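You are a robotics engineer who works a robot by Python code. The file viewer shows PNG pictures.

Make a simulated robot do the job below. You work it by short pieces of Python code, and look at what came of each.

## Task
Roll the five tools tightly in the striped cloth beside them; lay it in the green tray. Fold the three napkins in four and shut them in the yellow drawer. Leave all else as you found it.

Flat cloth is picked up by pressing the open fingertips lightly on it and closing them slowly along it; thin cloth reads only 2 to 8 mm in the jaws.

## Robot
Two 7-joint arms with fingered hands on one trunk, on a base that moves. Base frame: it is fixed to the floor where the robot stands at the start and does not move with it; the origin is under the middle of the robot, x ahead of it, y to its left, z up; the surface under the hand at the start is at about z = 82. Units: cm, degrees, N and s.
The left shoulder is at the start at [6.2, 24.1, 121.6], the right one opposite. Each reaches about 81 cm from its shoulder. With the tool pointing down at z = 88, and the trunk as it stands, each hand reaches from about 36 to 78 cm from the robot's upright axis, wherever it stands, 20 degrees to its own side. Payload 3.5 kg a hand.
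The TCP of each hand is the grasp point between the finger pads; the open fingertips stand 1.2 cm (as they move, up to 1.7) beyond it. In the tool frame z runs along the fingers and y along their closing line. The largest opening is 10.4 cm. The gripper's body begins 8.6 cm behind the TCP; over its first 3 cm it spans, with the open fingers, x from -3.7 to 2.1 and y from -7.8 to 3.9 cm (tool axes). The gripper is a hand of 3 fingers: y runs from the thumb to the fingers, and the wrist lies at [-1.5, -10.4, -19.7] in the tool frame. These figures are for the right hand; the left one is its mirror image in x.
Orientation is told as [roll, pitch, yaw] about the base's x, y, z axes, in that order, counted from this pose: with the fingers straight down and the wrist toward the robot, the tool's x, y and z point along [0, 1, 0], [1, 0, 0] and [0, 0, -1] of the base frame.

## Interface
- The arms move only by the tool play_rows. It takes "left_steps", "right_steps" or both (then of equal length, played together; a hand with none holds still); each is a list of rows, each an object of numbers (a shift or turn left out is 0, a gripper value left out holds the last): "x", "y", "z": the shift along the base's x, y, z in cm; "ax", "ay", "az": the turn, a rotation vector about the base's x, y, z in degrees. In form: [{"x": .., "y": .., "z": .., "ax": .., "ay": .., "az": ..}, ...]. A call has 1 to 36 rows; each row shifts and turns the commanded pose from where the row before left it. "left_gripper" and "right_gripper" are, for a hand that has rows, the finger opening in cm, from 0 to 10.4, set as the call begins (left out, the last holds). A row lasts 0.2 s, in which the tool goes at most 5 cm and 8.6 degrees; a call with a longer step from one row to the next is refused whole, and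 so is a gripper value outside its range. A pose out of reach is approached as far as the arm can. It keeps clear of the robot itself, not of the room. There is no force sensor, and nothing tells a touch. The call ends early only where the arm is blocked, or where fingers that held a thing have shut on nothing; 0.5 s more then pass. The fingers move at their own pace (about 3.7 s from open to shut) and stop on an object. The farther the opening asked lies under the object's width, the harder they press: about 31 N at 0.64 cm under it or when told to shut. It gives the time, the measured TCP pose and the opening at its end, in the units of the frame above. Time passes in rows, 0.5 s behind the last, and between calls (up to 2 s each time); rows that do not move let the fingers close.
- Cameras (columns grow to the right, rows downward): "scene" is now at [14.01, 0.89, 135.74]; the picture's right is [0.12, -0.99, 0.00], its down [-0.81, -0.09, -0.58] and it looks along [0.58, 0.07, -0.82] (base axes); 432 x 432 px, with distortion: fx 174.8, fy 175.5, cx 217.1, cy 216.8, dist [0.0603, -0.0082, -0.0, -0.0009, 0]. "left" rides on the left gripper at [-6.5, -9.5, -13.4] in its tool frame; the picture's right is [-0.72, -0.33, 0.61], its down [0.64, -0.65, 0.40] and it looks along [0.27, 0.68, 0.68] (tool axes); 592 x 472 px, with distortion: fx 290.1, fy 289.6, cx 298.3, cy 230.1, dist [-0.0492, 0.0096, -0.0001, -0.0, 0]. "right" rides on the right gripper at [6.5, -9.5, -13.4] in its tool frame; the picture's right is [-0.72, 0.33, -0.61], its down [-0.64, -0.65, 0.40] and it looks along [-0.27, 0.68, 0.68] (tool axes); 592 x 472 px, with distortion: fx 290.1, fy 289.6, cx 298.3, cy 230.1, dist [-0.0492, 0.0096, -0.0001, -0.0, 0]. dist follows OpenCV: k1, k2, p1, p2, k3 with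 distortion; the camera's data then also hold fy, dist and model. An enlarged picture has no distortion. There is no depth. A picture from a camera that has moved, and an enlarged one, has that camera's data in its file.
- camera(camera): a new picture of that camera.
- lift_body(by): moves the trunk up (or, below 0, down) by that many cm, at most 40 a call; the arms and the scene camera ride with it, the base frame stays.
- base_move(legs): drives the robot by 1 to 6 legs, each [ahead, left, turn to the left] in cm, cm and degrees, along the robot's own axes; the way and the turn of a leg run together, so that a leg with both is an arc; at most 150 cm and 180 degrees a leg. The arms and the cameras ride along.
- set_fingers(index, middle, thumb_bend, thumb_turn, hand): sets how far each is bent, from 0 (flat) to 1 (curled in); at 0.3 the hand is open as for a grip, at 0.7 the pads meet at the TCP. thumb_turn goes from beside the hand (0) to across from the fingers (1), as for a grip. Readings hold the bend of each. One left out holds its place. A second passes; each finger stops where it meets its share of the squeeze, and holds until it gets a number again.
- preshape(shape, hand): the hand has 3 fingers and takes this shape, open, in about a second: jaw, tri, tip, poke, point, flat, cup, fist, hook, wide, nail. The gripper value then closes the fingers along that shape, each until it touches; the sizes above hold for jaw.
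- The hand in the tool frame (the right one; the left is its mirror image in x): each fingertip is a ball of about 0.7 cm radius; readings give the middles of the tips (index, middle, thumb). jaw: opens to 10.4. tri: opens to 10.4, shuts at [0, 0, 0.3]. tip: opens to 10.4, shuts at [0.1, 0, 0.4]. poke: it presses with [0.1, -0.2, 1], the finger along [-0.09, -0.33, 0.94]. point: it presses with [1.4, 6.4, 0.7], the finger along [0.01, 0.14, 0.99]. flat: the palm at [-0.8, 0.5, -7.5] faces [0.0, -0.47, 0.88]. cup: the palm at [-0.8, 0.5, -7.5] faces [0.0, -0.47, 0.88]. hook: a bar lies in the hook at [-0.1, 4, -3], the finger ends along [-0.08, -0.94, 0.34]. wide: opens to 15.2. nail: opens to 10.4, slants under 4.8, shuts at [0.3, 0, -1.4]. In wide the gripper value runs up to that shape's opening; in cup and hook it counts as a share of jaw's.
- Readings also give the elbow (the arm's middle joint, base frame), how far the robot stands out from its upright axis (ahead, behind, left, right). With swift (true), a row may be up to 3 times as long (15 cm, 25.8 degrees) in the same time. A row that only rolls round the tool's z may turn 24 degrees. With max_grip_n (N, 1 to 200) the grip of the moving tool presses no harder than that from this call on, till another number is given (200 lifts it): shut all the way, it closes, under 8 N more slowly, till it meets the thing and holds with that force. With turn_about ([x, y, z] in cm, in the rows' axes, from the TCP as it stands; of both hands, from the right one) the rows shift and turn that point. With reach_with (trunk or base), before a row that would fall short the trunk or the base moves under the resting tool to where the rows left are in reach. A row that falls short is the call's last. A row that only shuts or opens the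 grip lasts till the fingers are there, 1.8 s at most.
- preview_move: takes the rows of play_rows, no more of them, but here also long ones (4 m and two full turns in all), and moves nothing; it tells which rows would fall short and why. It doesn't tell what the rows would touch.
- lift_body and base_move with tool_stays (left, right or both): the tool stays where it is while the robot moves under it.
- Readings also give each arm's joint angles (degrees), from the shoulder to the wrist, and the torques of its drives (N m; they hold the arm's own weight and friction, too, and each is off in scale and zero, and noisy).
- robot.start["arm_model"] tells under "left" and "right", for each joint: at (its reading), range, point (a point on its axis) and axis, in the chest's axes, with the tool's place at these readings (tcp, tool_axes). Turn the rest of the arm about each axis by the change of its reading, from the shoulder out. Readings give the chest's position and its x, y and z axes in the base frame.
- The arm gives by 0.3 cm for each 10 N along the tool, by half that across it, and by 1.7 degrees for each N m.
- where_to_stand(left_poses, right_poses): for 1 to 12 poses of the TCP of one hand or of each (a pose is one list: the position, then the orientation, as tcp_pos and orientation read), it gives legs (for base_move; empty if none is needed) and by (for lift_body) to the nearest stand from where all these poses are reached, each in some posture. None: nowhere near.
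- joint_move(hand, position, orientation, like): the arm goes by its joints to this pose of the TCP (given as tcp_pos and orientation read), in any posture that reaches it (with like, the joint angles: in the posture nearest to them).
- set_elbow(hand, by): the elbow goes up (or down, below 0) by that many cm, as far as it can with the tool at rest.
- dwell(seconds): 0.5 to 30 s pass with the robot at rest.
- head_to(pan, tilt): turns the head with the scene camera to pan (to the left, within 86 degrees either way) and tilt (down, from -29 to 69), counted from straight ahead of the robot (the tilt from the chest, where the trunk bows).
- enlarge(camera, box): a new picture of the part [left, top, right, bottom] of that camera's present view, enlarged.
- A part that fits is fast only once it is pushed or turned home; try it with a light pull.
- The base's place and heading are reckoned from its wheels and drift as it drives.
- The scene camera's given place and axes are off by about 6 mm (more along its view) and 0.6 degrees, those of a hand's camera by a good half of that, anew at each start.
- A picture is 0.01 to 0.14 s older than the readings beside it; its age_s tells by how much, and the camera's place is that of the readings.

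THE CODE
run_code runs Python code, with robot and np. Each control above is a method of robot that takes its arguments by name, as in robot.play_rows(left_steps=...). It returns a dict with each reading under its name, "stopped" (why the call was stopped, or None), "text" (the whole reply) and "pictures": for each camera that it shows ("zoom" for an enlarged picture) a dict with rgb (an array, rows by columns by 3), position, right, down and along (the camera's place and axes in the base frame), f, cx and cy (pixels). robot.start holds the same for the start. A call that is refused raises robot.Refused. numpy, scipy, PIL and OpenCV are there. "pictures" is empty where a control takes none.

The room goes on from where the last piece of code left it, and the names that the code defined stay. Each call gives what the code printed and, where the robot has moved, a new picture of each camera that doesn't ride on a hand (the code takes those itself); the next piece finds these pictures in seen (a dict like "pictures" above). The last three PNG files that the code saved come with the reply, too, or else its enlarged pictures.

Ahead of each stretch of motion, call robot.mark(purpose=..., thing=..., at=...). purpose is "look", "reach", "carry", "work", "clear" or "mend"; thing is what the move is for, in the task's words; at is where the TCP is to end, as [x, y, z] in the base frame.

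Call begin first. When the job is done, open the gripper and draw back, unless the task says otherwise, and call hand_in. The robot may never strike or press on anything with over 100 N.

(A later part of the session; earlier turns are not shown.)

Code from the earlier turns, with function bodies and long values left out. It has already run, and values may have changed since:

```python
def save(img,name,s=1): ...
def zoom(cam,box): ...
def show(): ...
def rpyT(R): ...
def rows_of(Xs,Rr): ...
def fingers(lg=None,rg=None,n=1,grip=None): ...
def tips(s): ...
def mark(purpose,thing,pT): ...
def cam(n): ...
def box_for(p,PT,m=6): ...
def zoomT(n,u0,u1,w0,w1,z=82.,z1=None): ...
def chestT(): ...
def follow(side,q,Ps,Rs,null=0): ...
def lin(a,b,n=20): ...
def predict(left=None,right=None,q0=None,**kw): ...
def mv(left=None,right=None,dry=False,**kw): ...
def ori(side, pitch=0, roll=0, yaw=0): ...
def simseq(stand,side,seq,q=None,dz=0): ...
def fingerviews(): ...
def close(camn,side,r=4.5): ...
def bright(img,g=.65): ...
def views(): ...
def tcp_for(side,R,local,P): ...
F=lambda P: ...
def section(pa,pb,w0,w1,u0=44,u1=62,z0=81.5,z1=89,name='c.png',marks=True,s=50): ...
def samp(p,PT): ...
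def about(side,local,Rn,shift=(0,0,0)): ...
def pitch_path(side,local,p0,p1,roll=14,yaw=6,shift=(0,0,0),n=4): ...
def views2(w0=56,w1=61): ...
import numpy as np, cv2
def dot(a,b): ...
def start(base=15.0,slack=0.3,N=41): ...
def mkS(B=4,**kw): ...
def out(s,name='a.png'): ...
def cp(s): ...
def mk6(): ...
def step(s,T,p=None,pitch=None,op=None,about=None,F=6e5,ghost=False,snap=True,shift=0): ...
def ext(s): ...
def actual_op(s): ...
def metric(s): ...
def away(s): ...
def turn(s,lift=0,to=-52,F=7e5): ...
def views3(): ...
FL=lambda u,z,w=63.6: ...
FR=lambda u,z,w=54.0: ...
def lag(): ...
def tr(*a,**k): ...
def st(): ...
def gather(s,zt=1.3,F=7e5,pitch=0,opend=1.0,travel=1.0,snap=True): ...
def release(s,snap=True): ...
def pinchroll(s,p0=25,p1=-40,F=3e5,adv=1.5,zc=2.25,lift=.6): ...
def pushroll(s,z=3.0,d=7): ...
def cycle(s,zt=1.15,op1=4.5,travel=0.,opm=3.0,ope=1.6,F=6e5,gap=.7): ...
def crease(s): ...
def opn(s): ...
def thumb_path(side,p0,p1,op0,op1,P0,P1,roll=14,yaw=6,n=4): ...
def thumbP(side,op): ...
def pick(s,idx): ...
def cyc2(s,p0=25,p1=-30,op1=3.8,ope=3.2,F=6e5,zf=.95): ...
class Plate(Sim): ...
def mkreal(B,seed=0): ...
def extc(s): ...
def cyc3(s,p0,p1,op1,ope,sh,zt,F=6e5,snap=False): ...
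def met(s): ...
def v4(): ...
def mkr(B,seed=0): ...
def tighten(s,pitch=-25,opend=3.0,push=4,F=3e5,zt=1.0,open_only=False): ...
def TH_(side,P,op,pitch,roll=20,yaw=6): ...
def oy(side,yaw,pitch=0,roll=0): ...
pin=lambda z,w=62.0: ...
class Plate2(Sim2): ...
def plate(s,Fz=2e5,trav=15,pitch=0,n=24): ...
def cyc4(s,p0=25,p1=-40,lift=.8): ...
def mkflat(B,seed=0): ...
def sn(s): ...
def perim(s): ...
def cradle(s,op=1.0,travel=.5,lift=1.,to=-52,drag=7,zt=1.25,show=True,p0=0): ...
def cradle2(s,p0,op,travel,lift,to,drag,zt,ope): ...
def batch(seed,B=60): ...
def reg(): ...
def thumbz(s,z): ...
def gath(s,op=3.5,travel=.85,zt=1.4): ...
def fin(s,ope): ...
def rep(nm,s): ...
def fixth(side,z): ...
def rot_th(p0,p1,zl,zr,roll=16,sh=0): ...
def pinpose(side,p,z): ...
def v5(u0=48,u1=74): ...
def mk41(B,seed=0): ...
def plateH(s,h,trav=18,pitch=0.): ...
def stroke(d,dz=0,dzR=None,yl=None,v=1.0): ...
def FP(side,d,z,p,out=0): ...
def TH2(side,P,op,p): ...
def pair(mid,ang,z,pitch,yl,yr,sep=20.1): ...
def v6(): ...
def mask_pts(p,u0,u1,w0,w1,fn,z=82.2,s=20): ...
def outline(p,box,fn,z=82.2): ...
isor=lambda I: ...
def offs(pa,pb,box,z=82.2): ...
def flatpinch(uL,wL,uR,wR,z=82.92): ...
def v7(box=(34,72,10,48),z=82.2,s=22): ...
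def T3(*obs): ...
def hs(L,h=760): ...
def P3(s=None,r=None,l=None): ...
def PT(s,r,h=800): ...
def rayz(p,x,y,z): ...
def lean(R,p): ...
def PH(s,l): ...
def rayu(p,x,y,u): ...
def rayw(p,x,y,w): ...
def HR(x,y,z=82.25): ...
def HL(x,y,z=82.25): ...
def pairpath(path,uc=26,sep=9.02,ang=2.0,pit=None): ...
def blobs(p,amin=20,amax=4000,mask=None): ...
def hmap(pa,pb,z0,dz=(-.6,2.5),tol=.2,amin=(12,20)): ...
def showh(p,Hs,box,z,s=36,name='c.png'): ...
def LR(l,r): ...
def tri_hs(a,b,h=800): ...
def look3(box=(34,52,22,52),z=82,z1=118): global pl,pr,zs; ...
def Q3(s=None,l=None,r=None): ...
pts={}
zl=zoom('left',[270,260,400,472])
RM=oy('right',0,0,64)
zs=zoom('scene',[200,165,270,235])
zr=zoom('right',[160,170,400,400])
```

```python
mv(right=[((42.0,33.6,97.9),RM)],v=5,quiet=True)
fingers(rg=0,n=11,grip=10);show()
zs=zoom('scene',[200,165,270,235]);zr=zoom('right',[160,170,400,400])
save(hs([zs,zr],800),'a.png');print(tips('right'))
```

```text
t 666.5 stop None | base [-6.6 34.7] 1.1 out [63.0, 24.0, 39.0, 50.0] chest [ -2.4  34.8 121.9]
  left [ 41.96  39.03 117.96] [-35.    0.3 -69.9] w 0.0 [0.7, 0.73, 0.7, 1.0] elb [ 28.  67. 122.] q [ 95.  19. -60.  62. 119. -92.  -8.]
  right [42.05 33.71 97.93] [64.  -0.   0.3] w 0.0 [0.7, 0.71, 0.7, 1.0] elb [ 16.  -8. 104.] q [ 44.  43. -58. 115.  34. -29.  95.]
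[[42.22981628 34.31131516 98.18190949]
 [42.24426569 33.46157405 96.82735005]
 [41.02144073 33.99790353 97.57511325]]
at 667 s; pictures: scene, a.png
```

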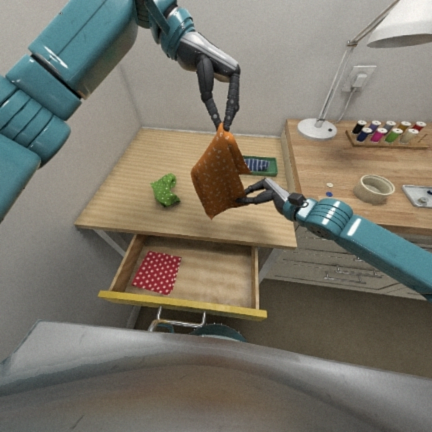

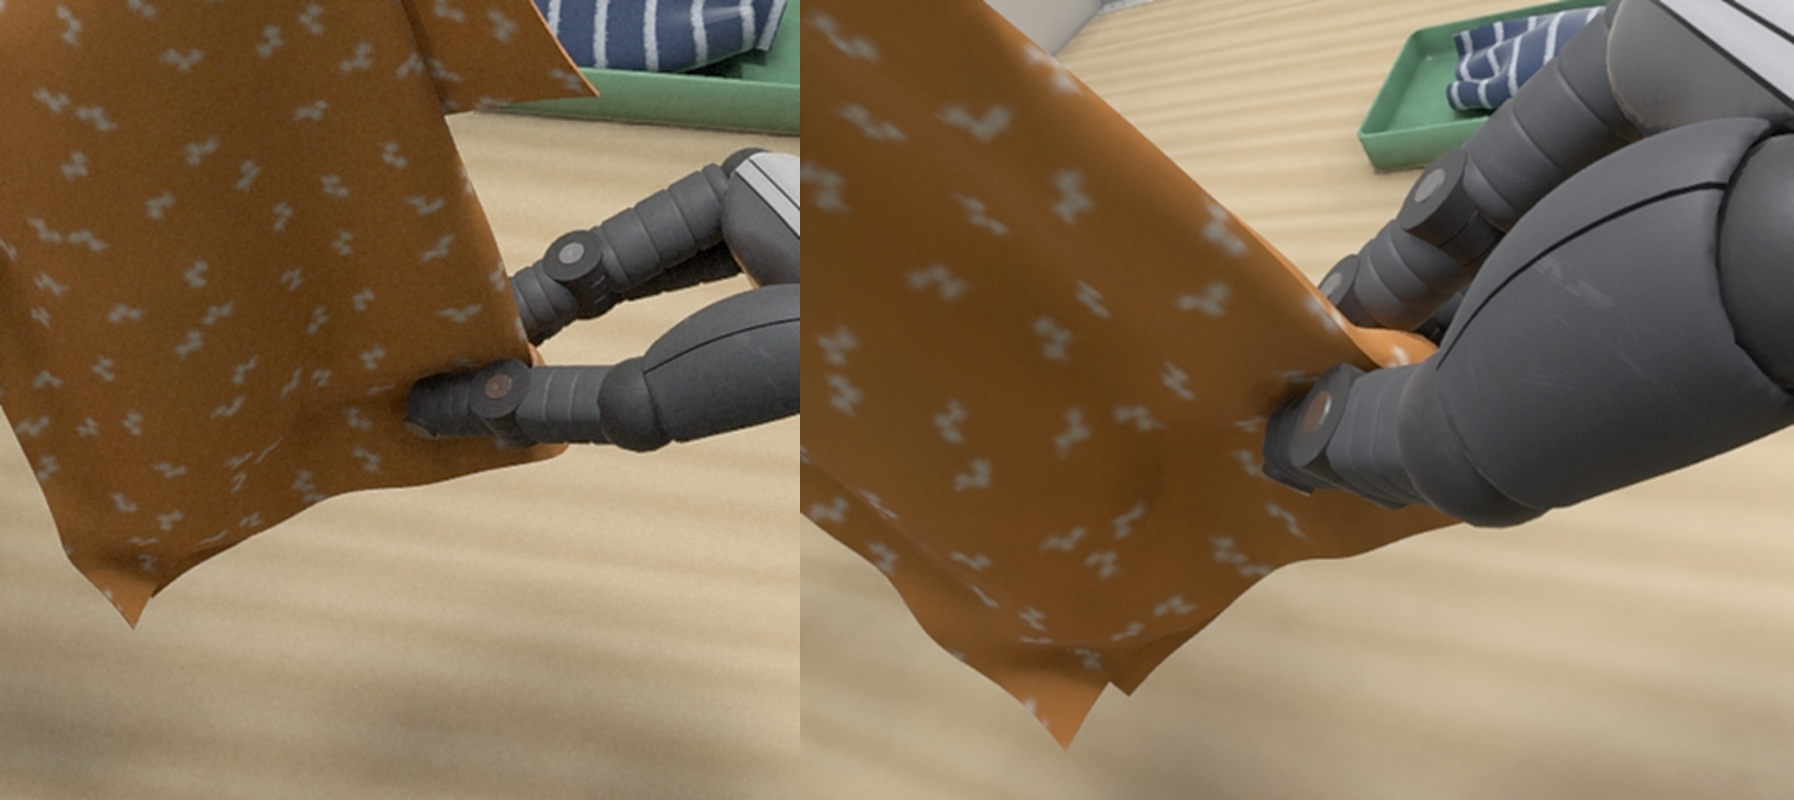

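```python
sl=[((42,40.5,117),oy('left',-30,0,35)),((42,44,113),oy('left',0,0,30)),((42,46.5,108),oy('left',0,0,22))]
sr=[((40,31,99),oy('right',0,0,60)),((39.5,26.5,103),oy('right',0,0,45)),((42,25.7,108),oy('right',0,0,22))]
r=mv(sl,sr,dry=True)
mark('work','orange napkin',(42,25.7,108))
mv(sl,sr,v=10,hold=3)
look3(box=(34,50,20,52),z=90,z1=111)
```

```text
left q [ 94.  50. -78. 123.  63. -70.  83.] elb end [ 20.  81. 121.] max w 80.5 min z 121.0 err 0.0
right q [ 80.  44. -62. 124.  57. -82.  82.] elb end [ 23.  -8. 116.] max w -7.8 min z 103.7 err 0.0
16 rows: every row is in reach
left fingertips at the last pose, as now bent (base frame): [[60.9, 13.6, 107.8], [61.3, 15.1, 107.3], [60.4, 14.7, 107.7]]
right fingertips at the last pose, as now bent (base frame): [[49.7, -2.3, 107.9], [48.9, -3.6, 107.4], [48.4, -2.2, 107.6]]
t 671.2 stop None | base [-6.6 34.7] 1.1 out [53.0, 24.0, 52.0, 50.0] chest [ -2.4  34.8 121.8]
  left [ 42.    46.51 107.99] [-22.1   0.    0.2] w 0.0 [0.7, 0.73, 0.7, 1.0] elb [ 20.  81. 121.] q [ 93.  50. -77. 123.  63. -70.  83.]
  right [ 42.04  25.82 108.07] [22.  -0.1  0.1] w 0.0 [0.7, 0.71, 0.7, 1.0] elb [ 23.  -8. 116.] q [ 80.  44. -62. 124.  57. -82.  82.]
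at 671 s; pictures: scene, a.png, b.png
```

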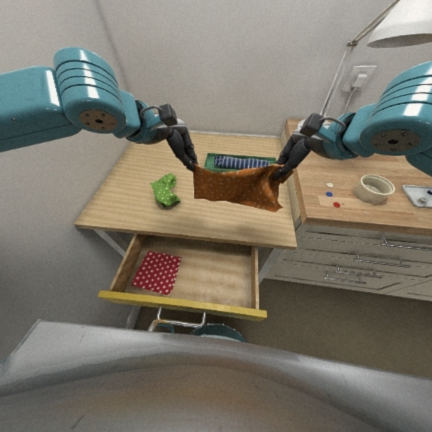

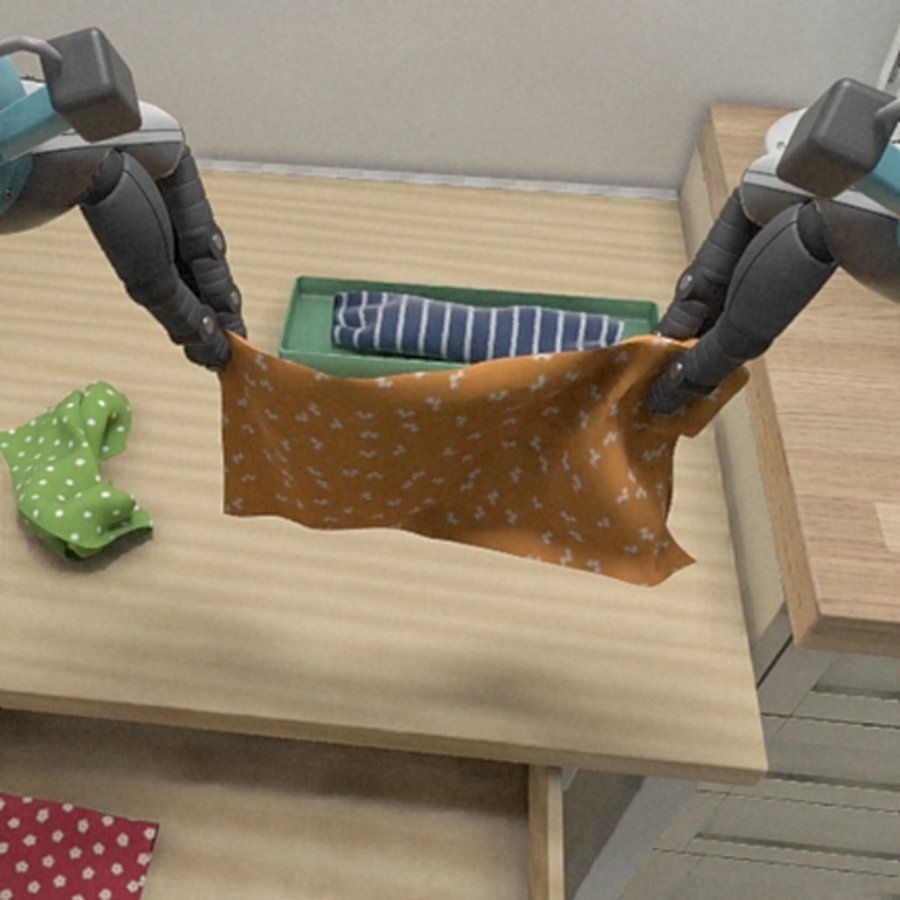

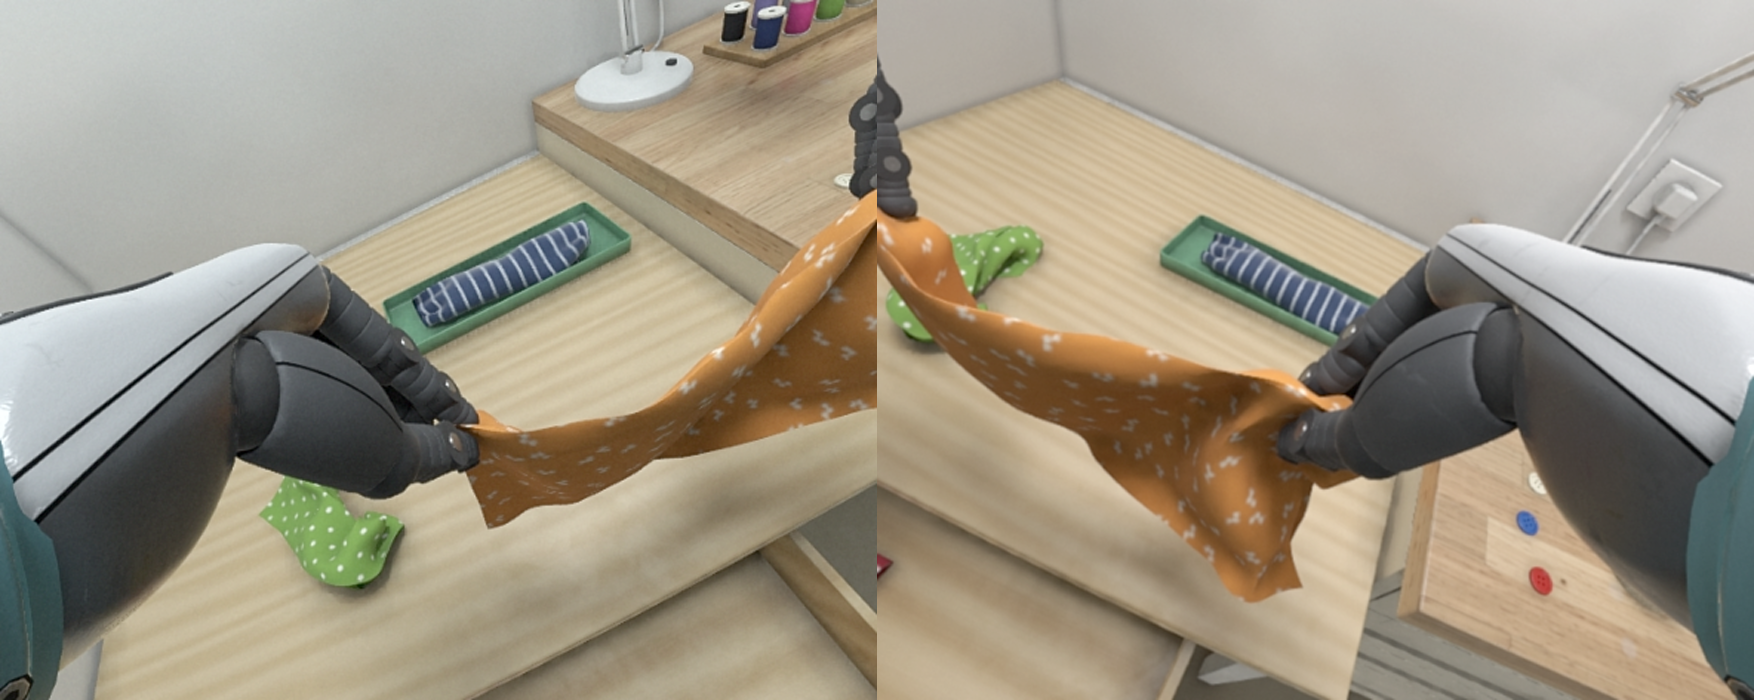

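```python
print('LB',Q3((225,513),(488,527),None));print('RB',Q3((696,562),None,(1301,586)))
zr=zoom('right',[0,120,200,330]);zl=zoom('left',[290,230,480,380]);zs2=zoom('scene',[185,155,245,215])
save(hs([zs2,zr],800),'a.png');save(hs([zl],700),'c.png')
```

```text
LB (array([42.5, 47.9, 94.5]), array([0.04, 0.04]))
RB (array([38.9, 22.2, 98.7]), array([0.01, 0.01]))
at 671 s; pictures: a.png, c.png
```

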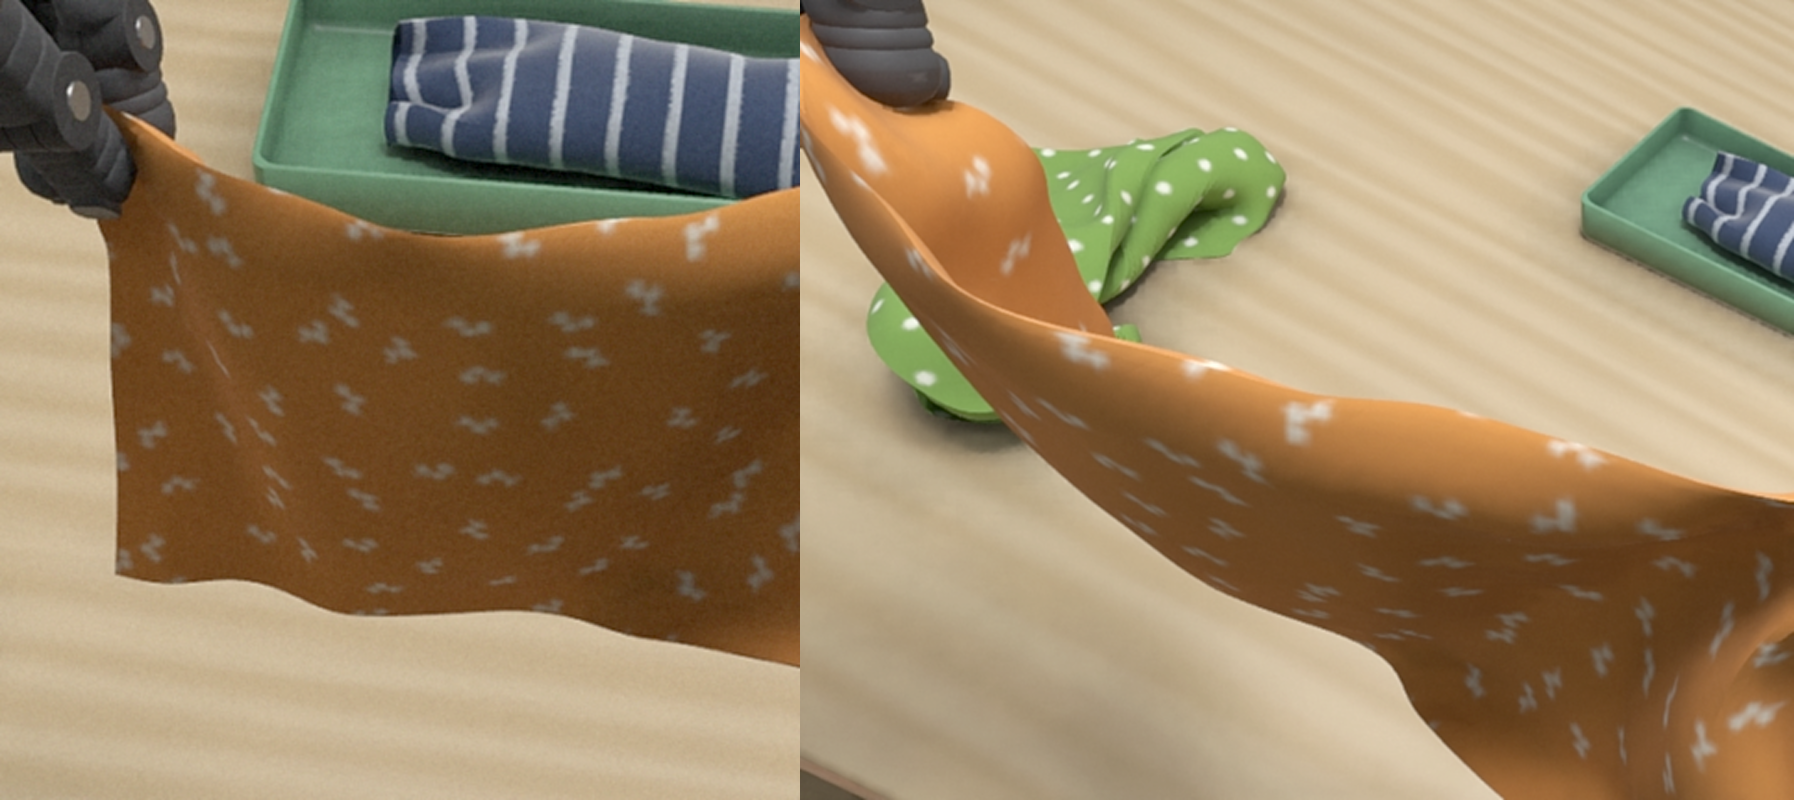

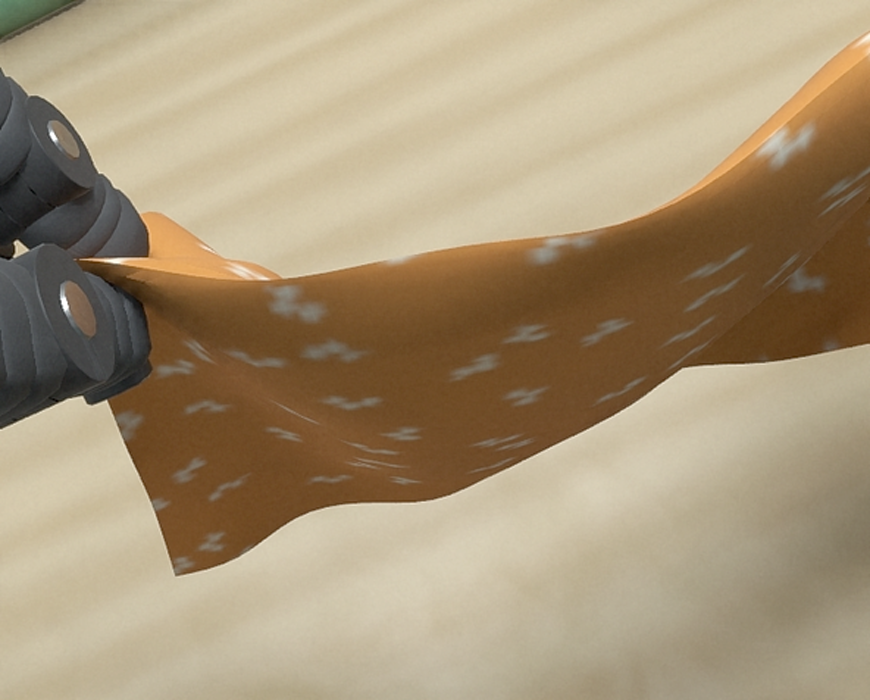

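```python
def LR(u,z,p=0,wl=47.3,wr=25.3,du=0,dz=0,rl=10,rr=-4):
    return ((u,wl,z),oy('left',0,p,rl)),((u+du,wr,z+dz),oy('right',0,p,rr))
seq=[LR(48,104,0,47.1,25.4,0,-0.5,15,8),LR(56,99.5,-5,dz=-1.2),LR(59.5,97,-8,dz=-1.5)]
sl=[a for a,b in seq];sr=[b for a,b in seq]
r=mv(sl,sr,dry=True)
mark('work','orange napkin',(59.5,25.3,95.5))
mv(sl,sr,v=12,hold=2)
look3(box=(50,66,20,52),z=82,z1=100)
```

```text
left q [ 86.  29. -86.  79.  47. -53.  65.] elb end [ 26.  71. 117.] max w 80.5 min z 116.6 err 0.0
right q [ 81.  20. -81.  76.  34. -70.  62.] elb end [ 29.   4. 114.] max w 3.6 min z 114.3 err 0.0
8 rows: every row is in reach
left fingertips at the last pose, as now bent (base frame): [[75.8, 4.2, 96.7], [76.2, 6.0, 96.5], [75.3, 5.4, 96.6]]
right fingertips at the last pose, as now bent (base frame): [[63.8, -12.8, 95.1], [62.9, -14.1, 95.4], [62.5, -12.7, 95.0]]
t 674.2 stop None | base [-6.6 34.7] 1.1 out [70.0, 24.0, 43.0, 39.0] chest [ -2.4  34.8 121.8]
  left [59.47 47.31 96.96] [-10.   -8.3   0.1] w 0.0 [0.7, 0.73, 0.7, 1.0] elb [ 26.  72. 117.] q [ 86.  29. -87.  80.  47. -53.  66.]
  right [59.6  25.39 95.56] [-4.1 -7.9  0.1] w 0.0 [0.7, 0.71, 0.7, 1.0] elb [ 29.   4. 114.] q [ 81.  20. -80.  76.  34. -70.  62.]
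at 675 s; pictures: scene, a.png, b.png
```

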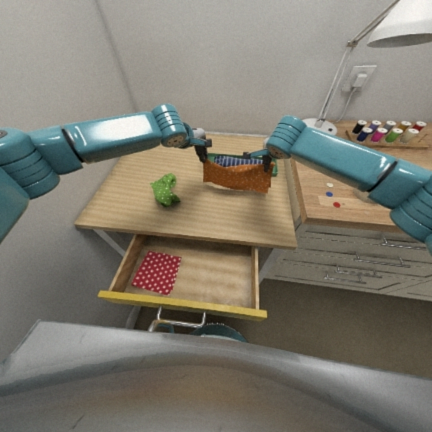

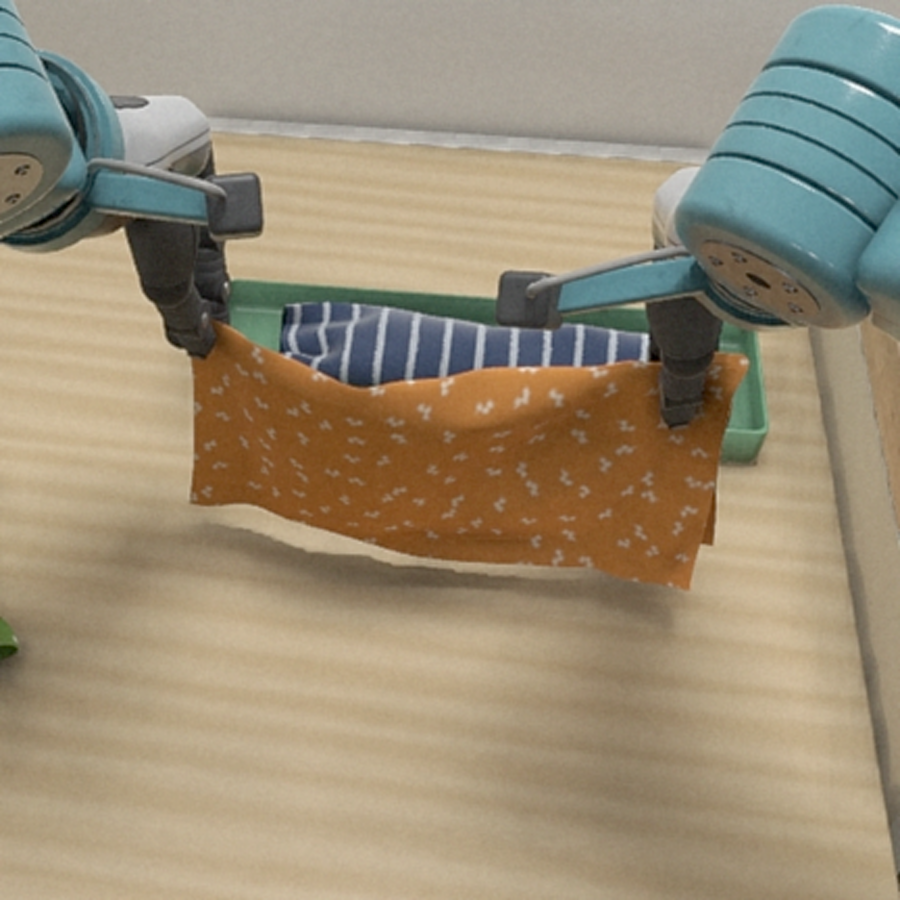

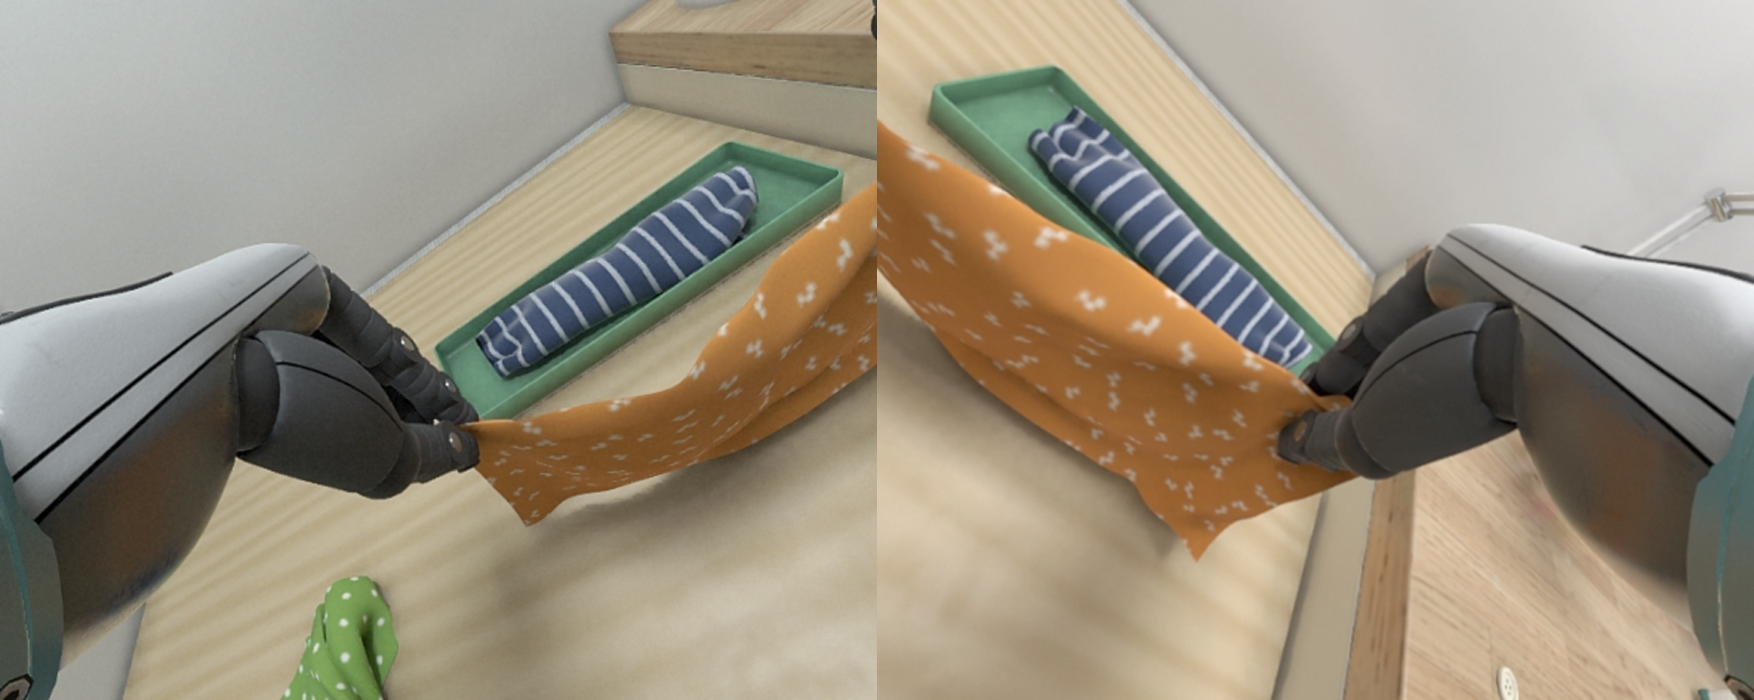

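```python
print('LB',Q3((191,503),(530,525),None));print('RB',Q3((689,590),None,(1197,560)))
print('Ltop',Q3((216,321),(467,424),None))
for x,y in [(746,354),(713,546),(360,389),(420,555),(590,568)]:
    print((x,y),rayu(zs,x*432/900,y*432/900,59.5),rayz(zs,x*432/900,y*432/900,82.1))
```

```text
LB (array([60.7, 49.1, 83.9]), array([0.06, 0.06]))
RB (array([57.1, 22.6, 84.8]), array([0.13, 0.13]))
Ltop (array([59. , 46.8, 97. ]), array([0.06, 0.06]))
(746, 354) [59.5 23.  97.3] [80.2 17.9 82.1]
(713, 546) [59.5 21.6 85.6] [63.1 20.6 82.1]
(360, 389) [59.5 40.1 93.5] [73.6 41.3 82.1]
(420, 555) [59.5 36.5 82.9] [60.2 36.5 82.1]
(590, 568) [59.5 27.5 83.1] [60.5 27.3 82.1]
at 675 s; pictures: none, as the robot has not moved
```

```python
kw=dict(wl=47.8,wr=24.6)
seq=[LR(57.5,95.4,-10,dz=-1.7,**kw),LR(53,93.8,-14,dz=-1.7,du=.2,**kw),LR(48,91.5,-18,dz=-1.3,du=.6,**kw),LR(43.5,87,-24,dz=-.6,du=1.2,**kw),LR(41,84,-28,du=1.6,**kw)]
sl=[a for a,b in seq];sr=[b for a,b in seq]
r=mv(sl,sr,dry=True)
mark('work','orange napkin',(42.6,24.6,84))
mv(sl,sr,v=9,hold=1)
pl,pr,zs=v7((34,62,18,54))
```

```text
left q [ 54.  44. -96. 117. -24. -66. 107.] elb end [ 16.  78. 105.] max w 78.3 min z 105.4 err 0.0
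right q [ 58.  32. -98. 112. -18. -87.  97.] elb end [ 21.  -2. 104.] max w 3.6 min z 104.1 err 0.0
9 rows: every row is in reach
left fingertips at the last pose, as now bent (base frame): [[61.0, 15.2, 83.9], [61.4, 16.8, 83.5], [60.6, 16.2, 83.4]]
right fingertips at the last pose, as now bent (base frame): [[49.7, -3.8, 83.8], [48.7, -5.1, 84.0], [48.4, -3.8, 83.3]]
Traceback (most recent call last):
  File "code297", line 6, in <module>
    mv(sl,sr,v=9,hold=1)
    ~~^^^^^^^^^^^^^^^^^^
  File "code18", line 15, in mv
    return _go(left,right,**kw)
  File "code11", line 54, in go
    r=upd(robot.play_rows(**a))
          ~~~~~~~~~~~~~~~^^^^^
Refused: row 4 steps farther than a row can; nothing moved
at 675 s; pictures: scene
```

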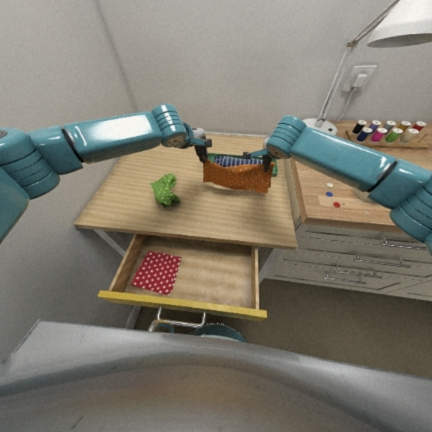

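```python
mv(sl,sr,v=1.8,hold=1)
pl,pr,zs=v7((34,62,18,54))
```

```text
t 677.8 stop None | base [-6.6 34.7] 1.1 out [52.0, 24.0, 49.0, 44.0] chest [ -2.3  34.8 121.8]
  left [40.94 47.85 84.01] [ -9.9 -27.8   0.2] w 0.0 [0.7, 0.73, 0.7, 1.0] elb [ 16.  78. 105.] q [ 53.  44. -95. 117. -24. -67. 106.]
  right [42.62 24.73 84.05] [ -3.8 -27.8   0.1] w 0.0 [0.7, 0.71, 0.7, 1.0] elb [ 21.  -2. 104.] q [ 58.  32. -99. 112. -17. -87.  98.]
at 678 s; pictures: scene, c.png, a.png
```

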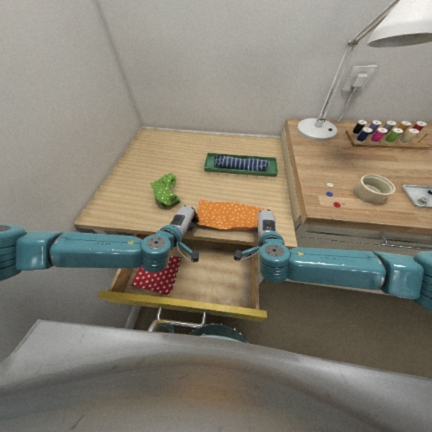

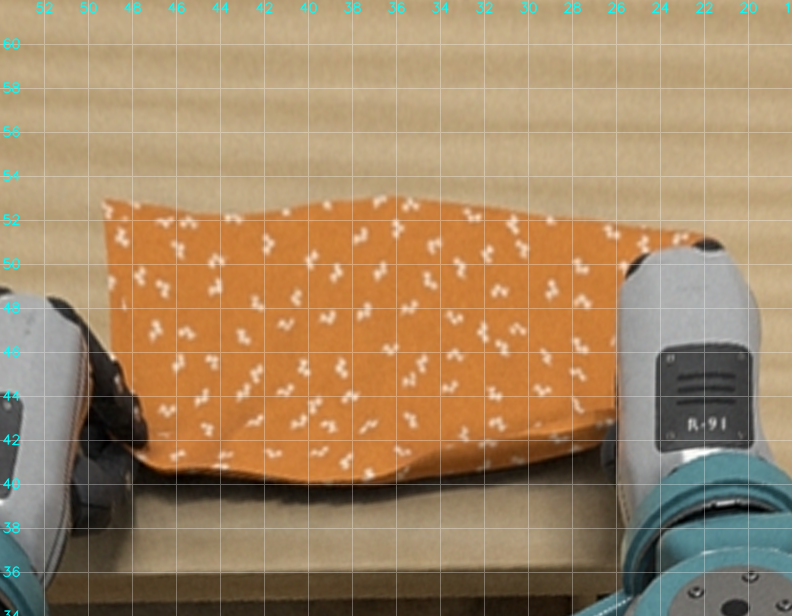

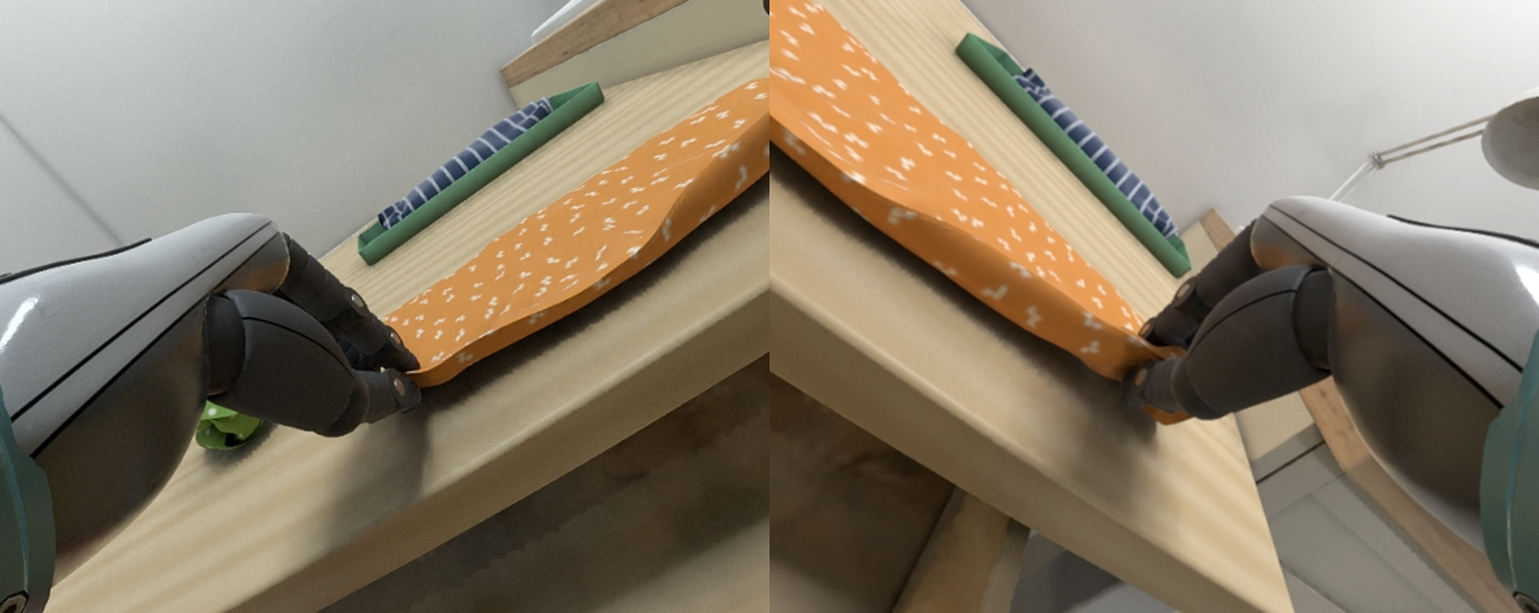

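```python
mark('clear','orange napkin',(41,22,92))
fingers(lg=1.8,rg=1.8,n=3)
sl=[((39.3,49.5,86.2),oy('left',0,-28,10)),((39.5,50,93),oy('left',-10,-18,8))]
sr=[((40.4,23,87.4),oy('right',0,-28,-4)),((41.5,22.5,93),oy('right',10,-18,0))]
mv(sl,sr,v=2.2)
pl,pr,zs=v7((34,62,18,54))
```

```text
t 681.6 stop None | base [-6.6 34.7] 1.1 out [53.0, 24.0, 54.0, 50.0] chest [ -2.4  34.8 121.8]
  left [39.45 49.96 93.04] [ -8.2 -18.1  -9.9] w 1.84 [0.63, 0.63, 0.63, 1.0] elb [ 16.  83. 113.] q [ 70.  57. -92. 132.   8. -60.  87.]
  right [41.55 22.63 93.  ] [  0.2 -18.2  10. ] w 1.86 [0.64, 0.63, 0.63, 1.0] elb [ 21.  -9. 112.] q [ 71.  47. -91. 130.   9. -75.  84.]
at 682 s; pictures: scene, c.png, a.png
```

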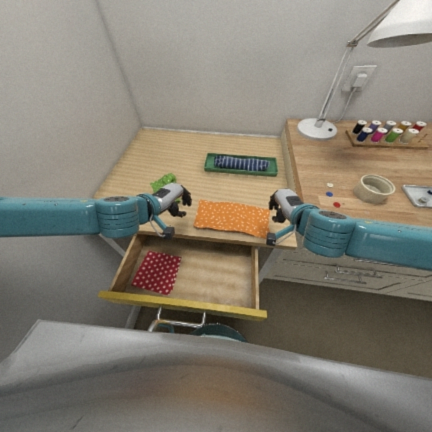

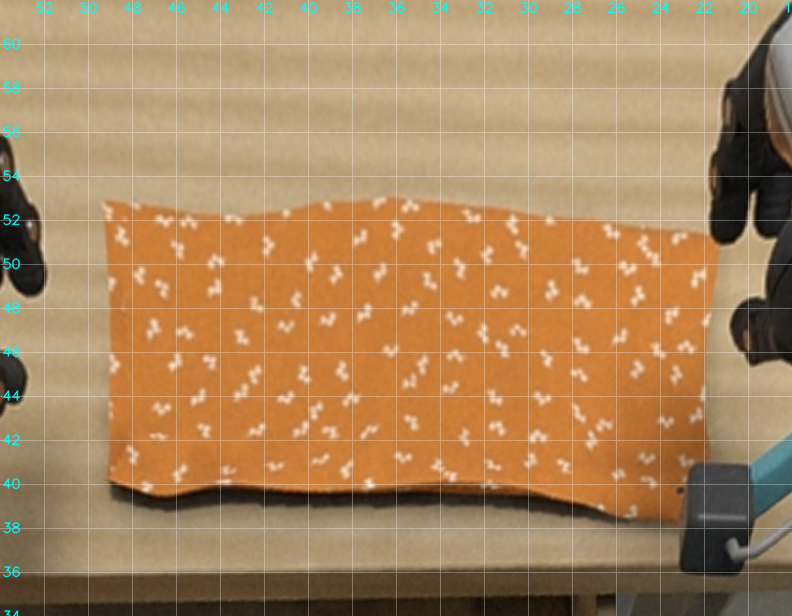

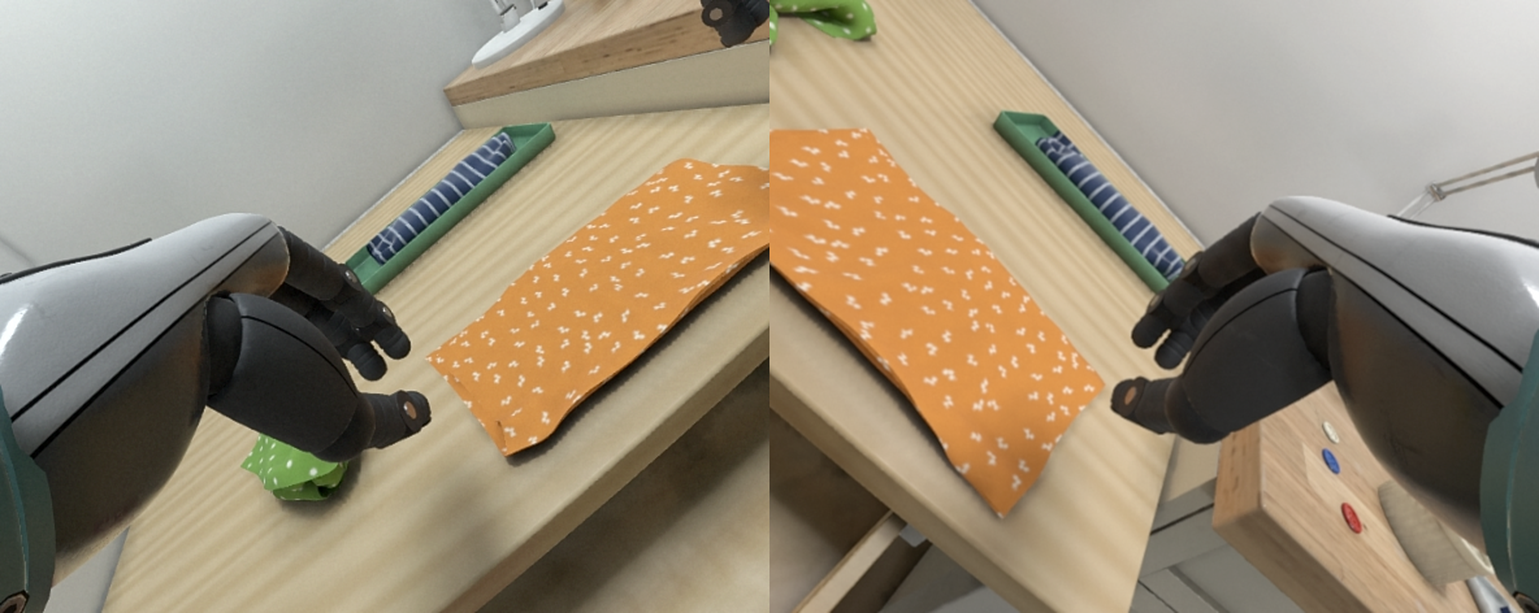

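```python
pn=np.array([41.4,35.6]);pf=np.array([50.4,35.3]);ang=-2
RL=oy('left',-90+ang,-.3,1);RR=oy('right',90+ang,-.3,1)
sl=[((40.5,44,92.5),oy('left',-58,-8,4)),((*pn,88.5),RL),((*pn,84.6),RL)]
sr=[((47.5,28,92.5),oy('right',58,-8,0)),((*pf,88.5),RR),((*pf,84.6),RR)]
r=mv(sl,sr,dry=True)
mark('reach','orange napkin',(*pf,82.95))
mv(sl,sr,lg=4.8,rg=4.8,v=3)
print(tips('left').round(2),tips('right').round(2))
pl,pr,zs=v7((34,62,18,54))
```

```text
left q [  86.   19. -107.   76.  117.  -40.  -53.] elb end [ 28.  66. 115.] max w 83.0 min z 113.2 err 0.0
right q [ 80.   6. -95.  41. 120. -54. -67.] elb end [ 29.  11. 113.] max w 10.9 min z 111.7 err 0.0
16 rows: every row is in reach
left fingertips at the last pose, as now bent (base frame): [[52.9, 4.7, 84.2], [54.3, 3.7, 84.2], [55.4, 7.0, 84.3]]
right fingertips at the last pose, as now bent (base frame): [[62.1, 2.0, 84.2], [63.5, 1.0, 84.2], [60.6, -1.0, 84.3]]
t 685.6 stop None | base [-6.6 34.7] 1.1 out [63.0, 24.0, 38.0, 31.0] chest [ -2.4  34.8 121.8]
  left [41.33 35.59 84.59] [ -1.   -0.2 -91.9] w 4.68 [0.52, 0.52, 0.52, 1.0] elb [ 28.  67. 115.] q [  85.   19. -106.   76.  116.  -41.  -52.]
  right [50.45 35.44 84.65] [ 0.9 -0.1 88.2] w 4.75 [0.52, 0.51, 0.52, 1.0] elb [ 29.  11. 112.] q [ 79.   6. -92.  40. 117. -55. -67.]
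[[40.59 32.58 84.24]
 [42.34 32.43 84.19]
 [41.37 38.8  84.22]] [[49.91 38.5  84.27]
 [51.62 38.45 84.24]
 [50.27 32.25 84.33]]
at 686 s; pictures: scene, c.png, a.png
```

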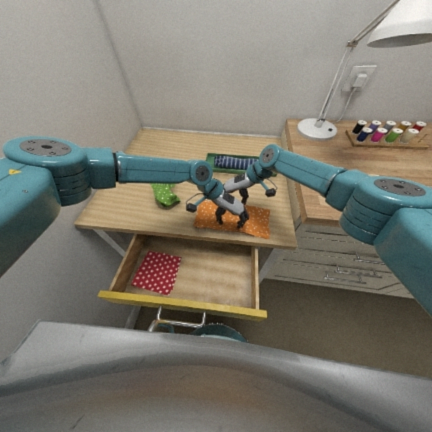

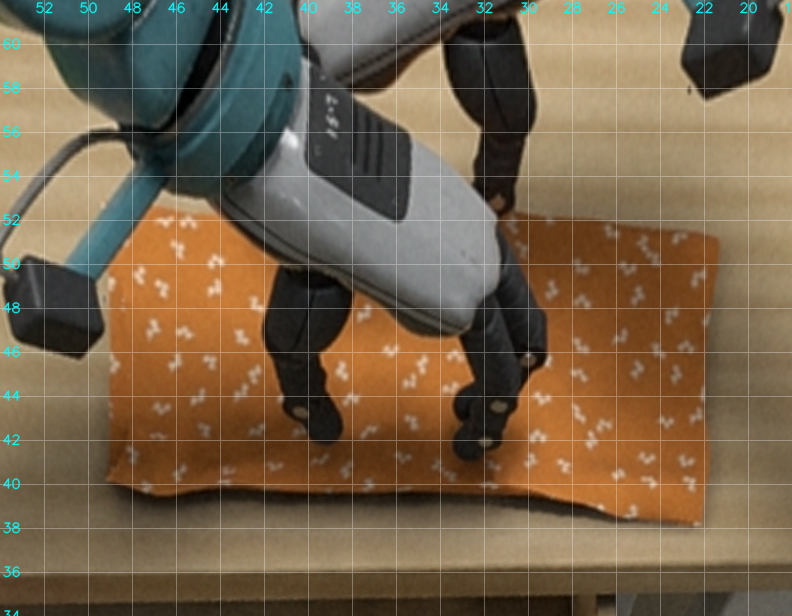

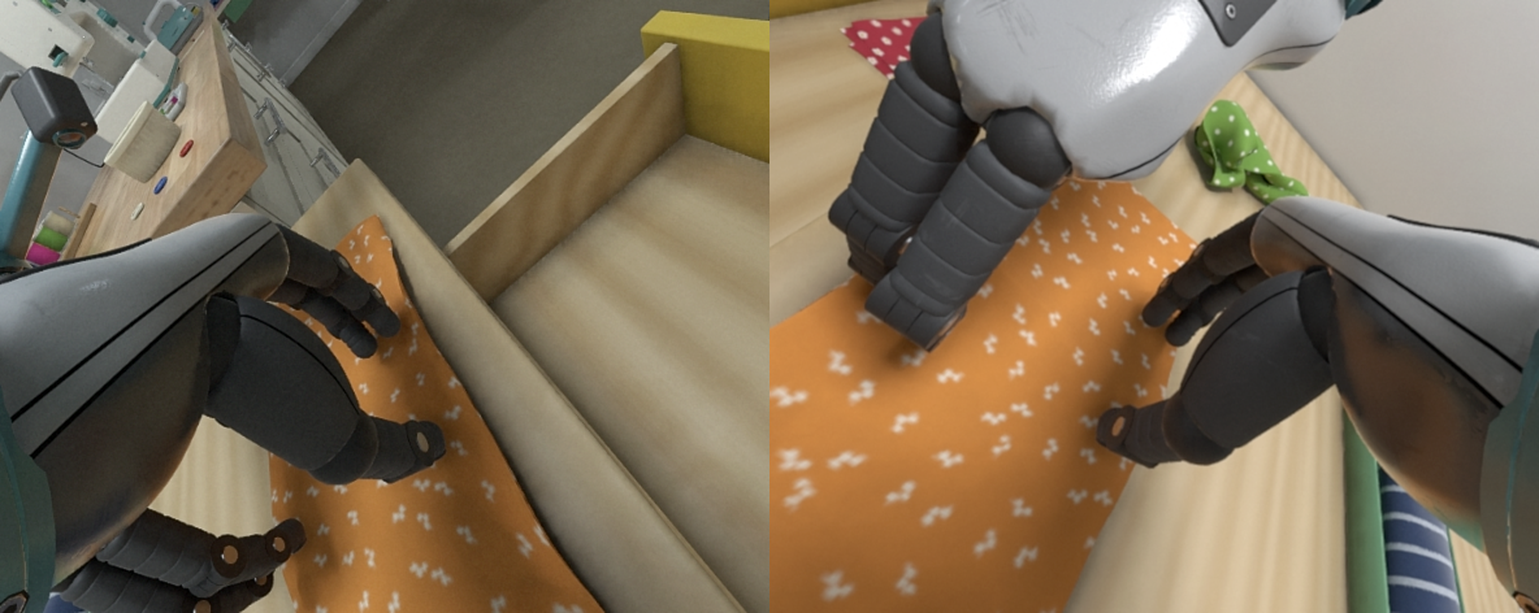

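```python
pn=np.array([41.6,35.6]);pf=np.array([50.5,35.3])
mv([((*pn,82.95),RL)],[((*pf,82.9),RR)],v=1,quiet=True)
mark('work','orange napkin',(*pf,98.5))
fingers(lg=0,rg=0,n=12,grip=7);show()
mv([((*pn,87),RL)],[((*pf,87),RR)],v=1.2,grip=10)
pl,pr,zs=v7((34,62,18,54))
```

```text
t 691.6 stop None | base [-6.6 34.7] 1.1 out [63.0, 24.0, 38.0, 30.0] chest [ -2.5  34.8 121.8]
  left [41.66 35.62 83.28] [ -0.8  -0.2 -91.8] w 0.0 [0.71, 0.71, 0.67, 1.0] elb [ 28.  66. 114.] q [  83.   18. -106.   73.  116.  -41.  -54.]
  right [50.55 35.56 83.36] [ 0.8 -0.1 88.2] w 0.0 [0.7, 0.71, 0.7, 1.0] elb [ 29.  12. 112.] q [ 78.   3. -91.  35. 118. -56. -70.]
t 692.9 stop None | base [-6.6 34.7] 1.1 out [64.0, 24.0, 39.0, 32.0] chest [ -2.4  34.8 121.8]
  left [41.63 35.62 86.97] [ -1.   -0.2 -91.8] w 0.0 [0.7, 0.71, 0.7, 1.0] elb [ 28.  67. 116.] q [  88.   20. -105.   78.  115.  -43.  -50.]
  right [50.57 35.49 87.06] [ 0.9 -0.1 88.2] w 0.0 [0.7, 0.71, 0.7, 1.0] elb [ 29.  10. 114.] q [ 83.   8. -95.  44. 119. -55. -64.]
at 693 s; pictures: scene, c.png, a.png
```

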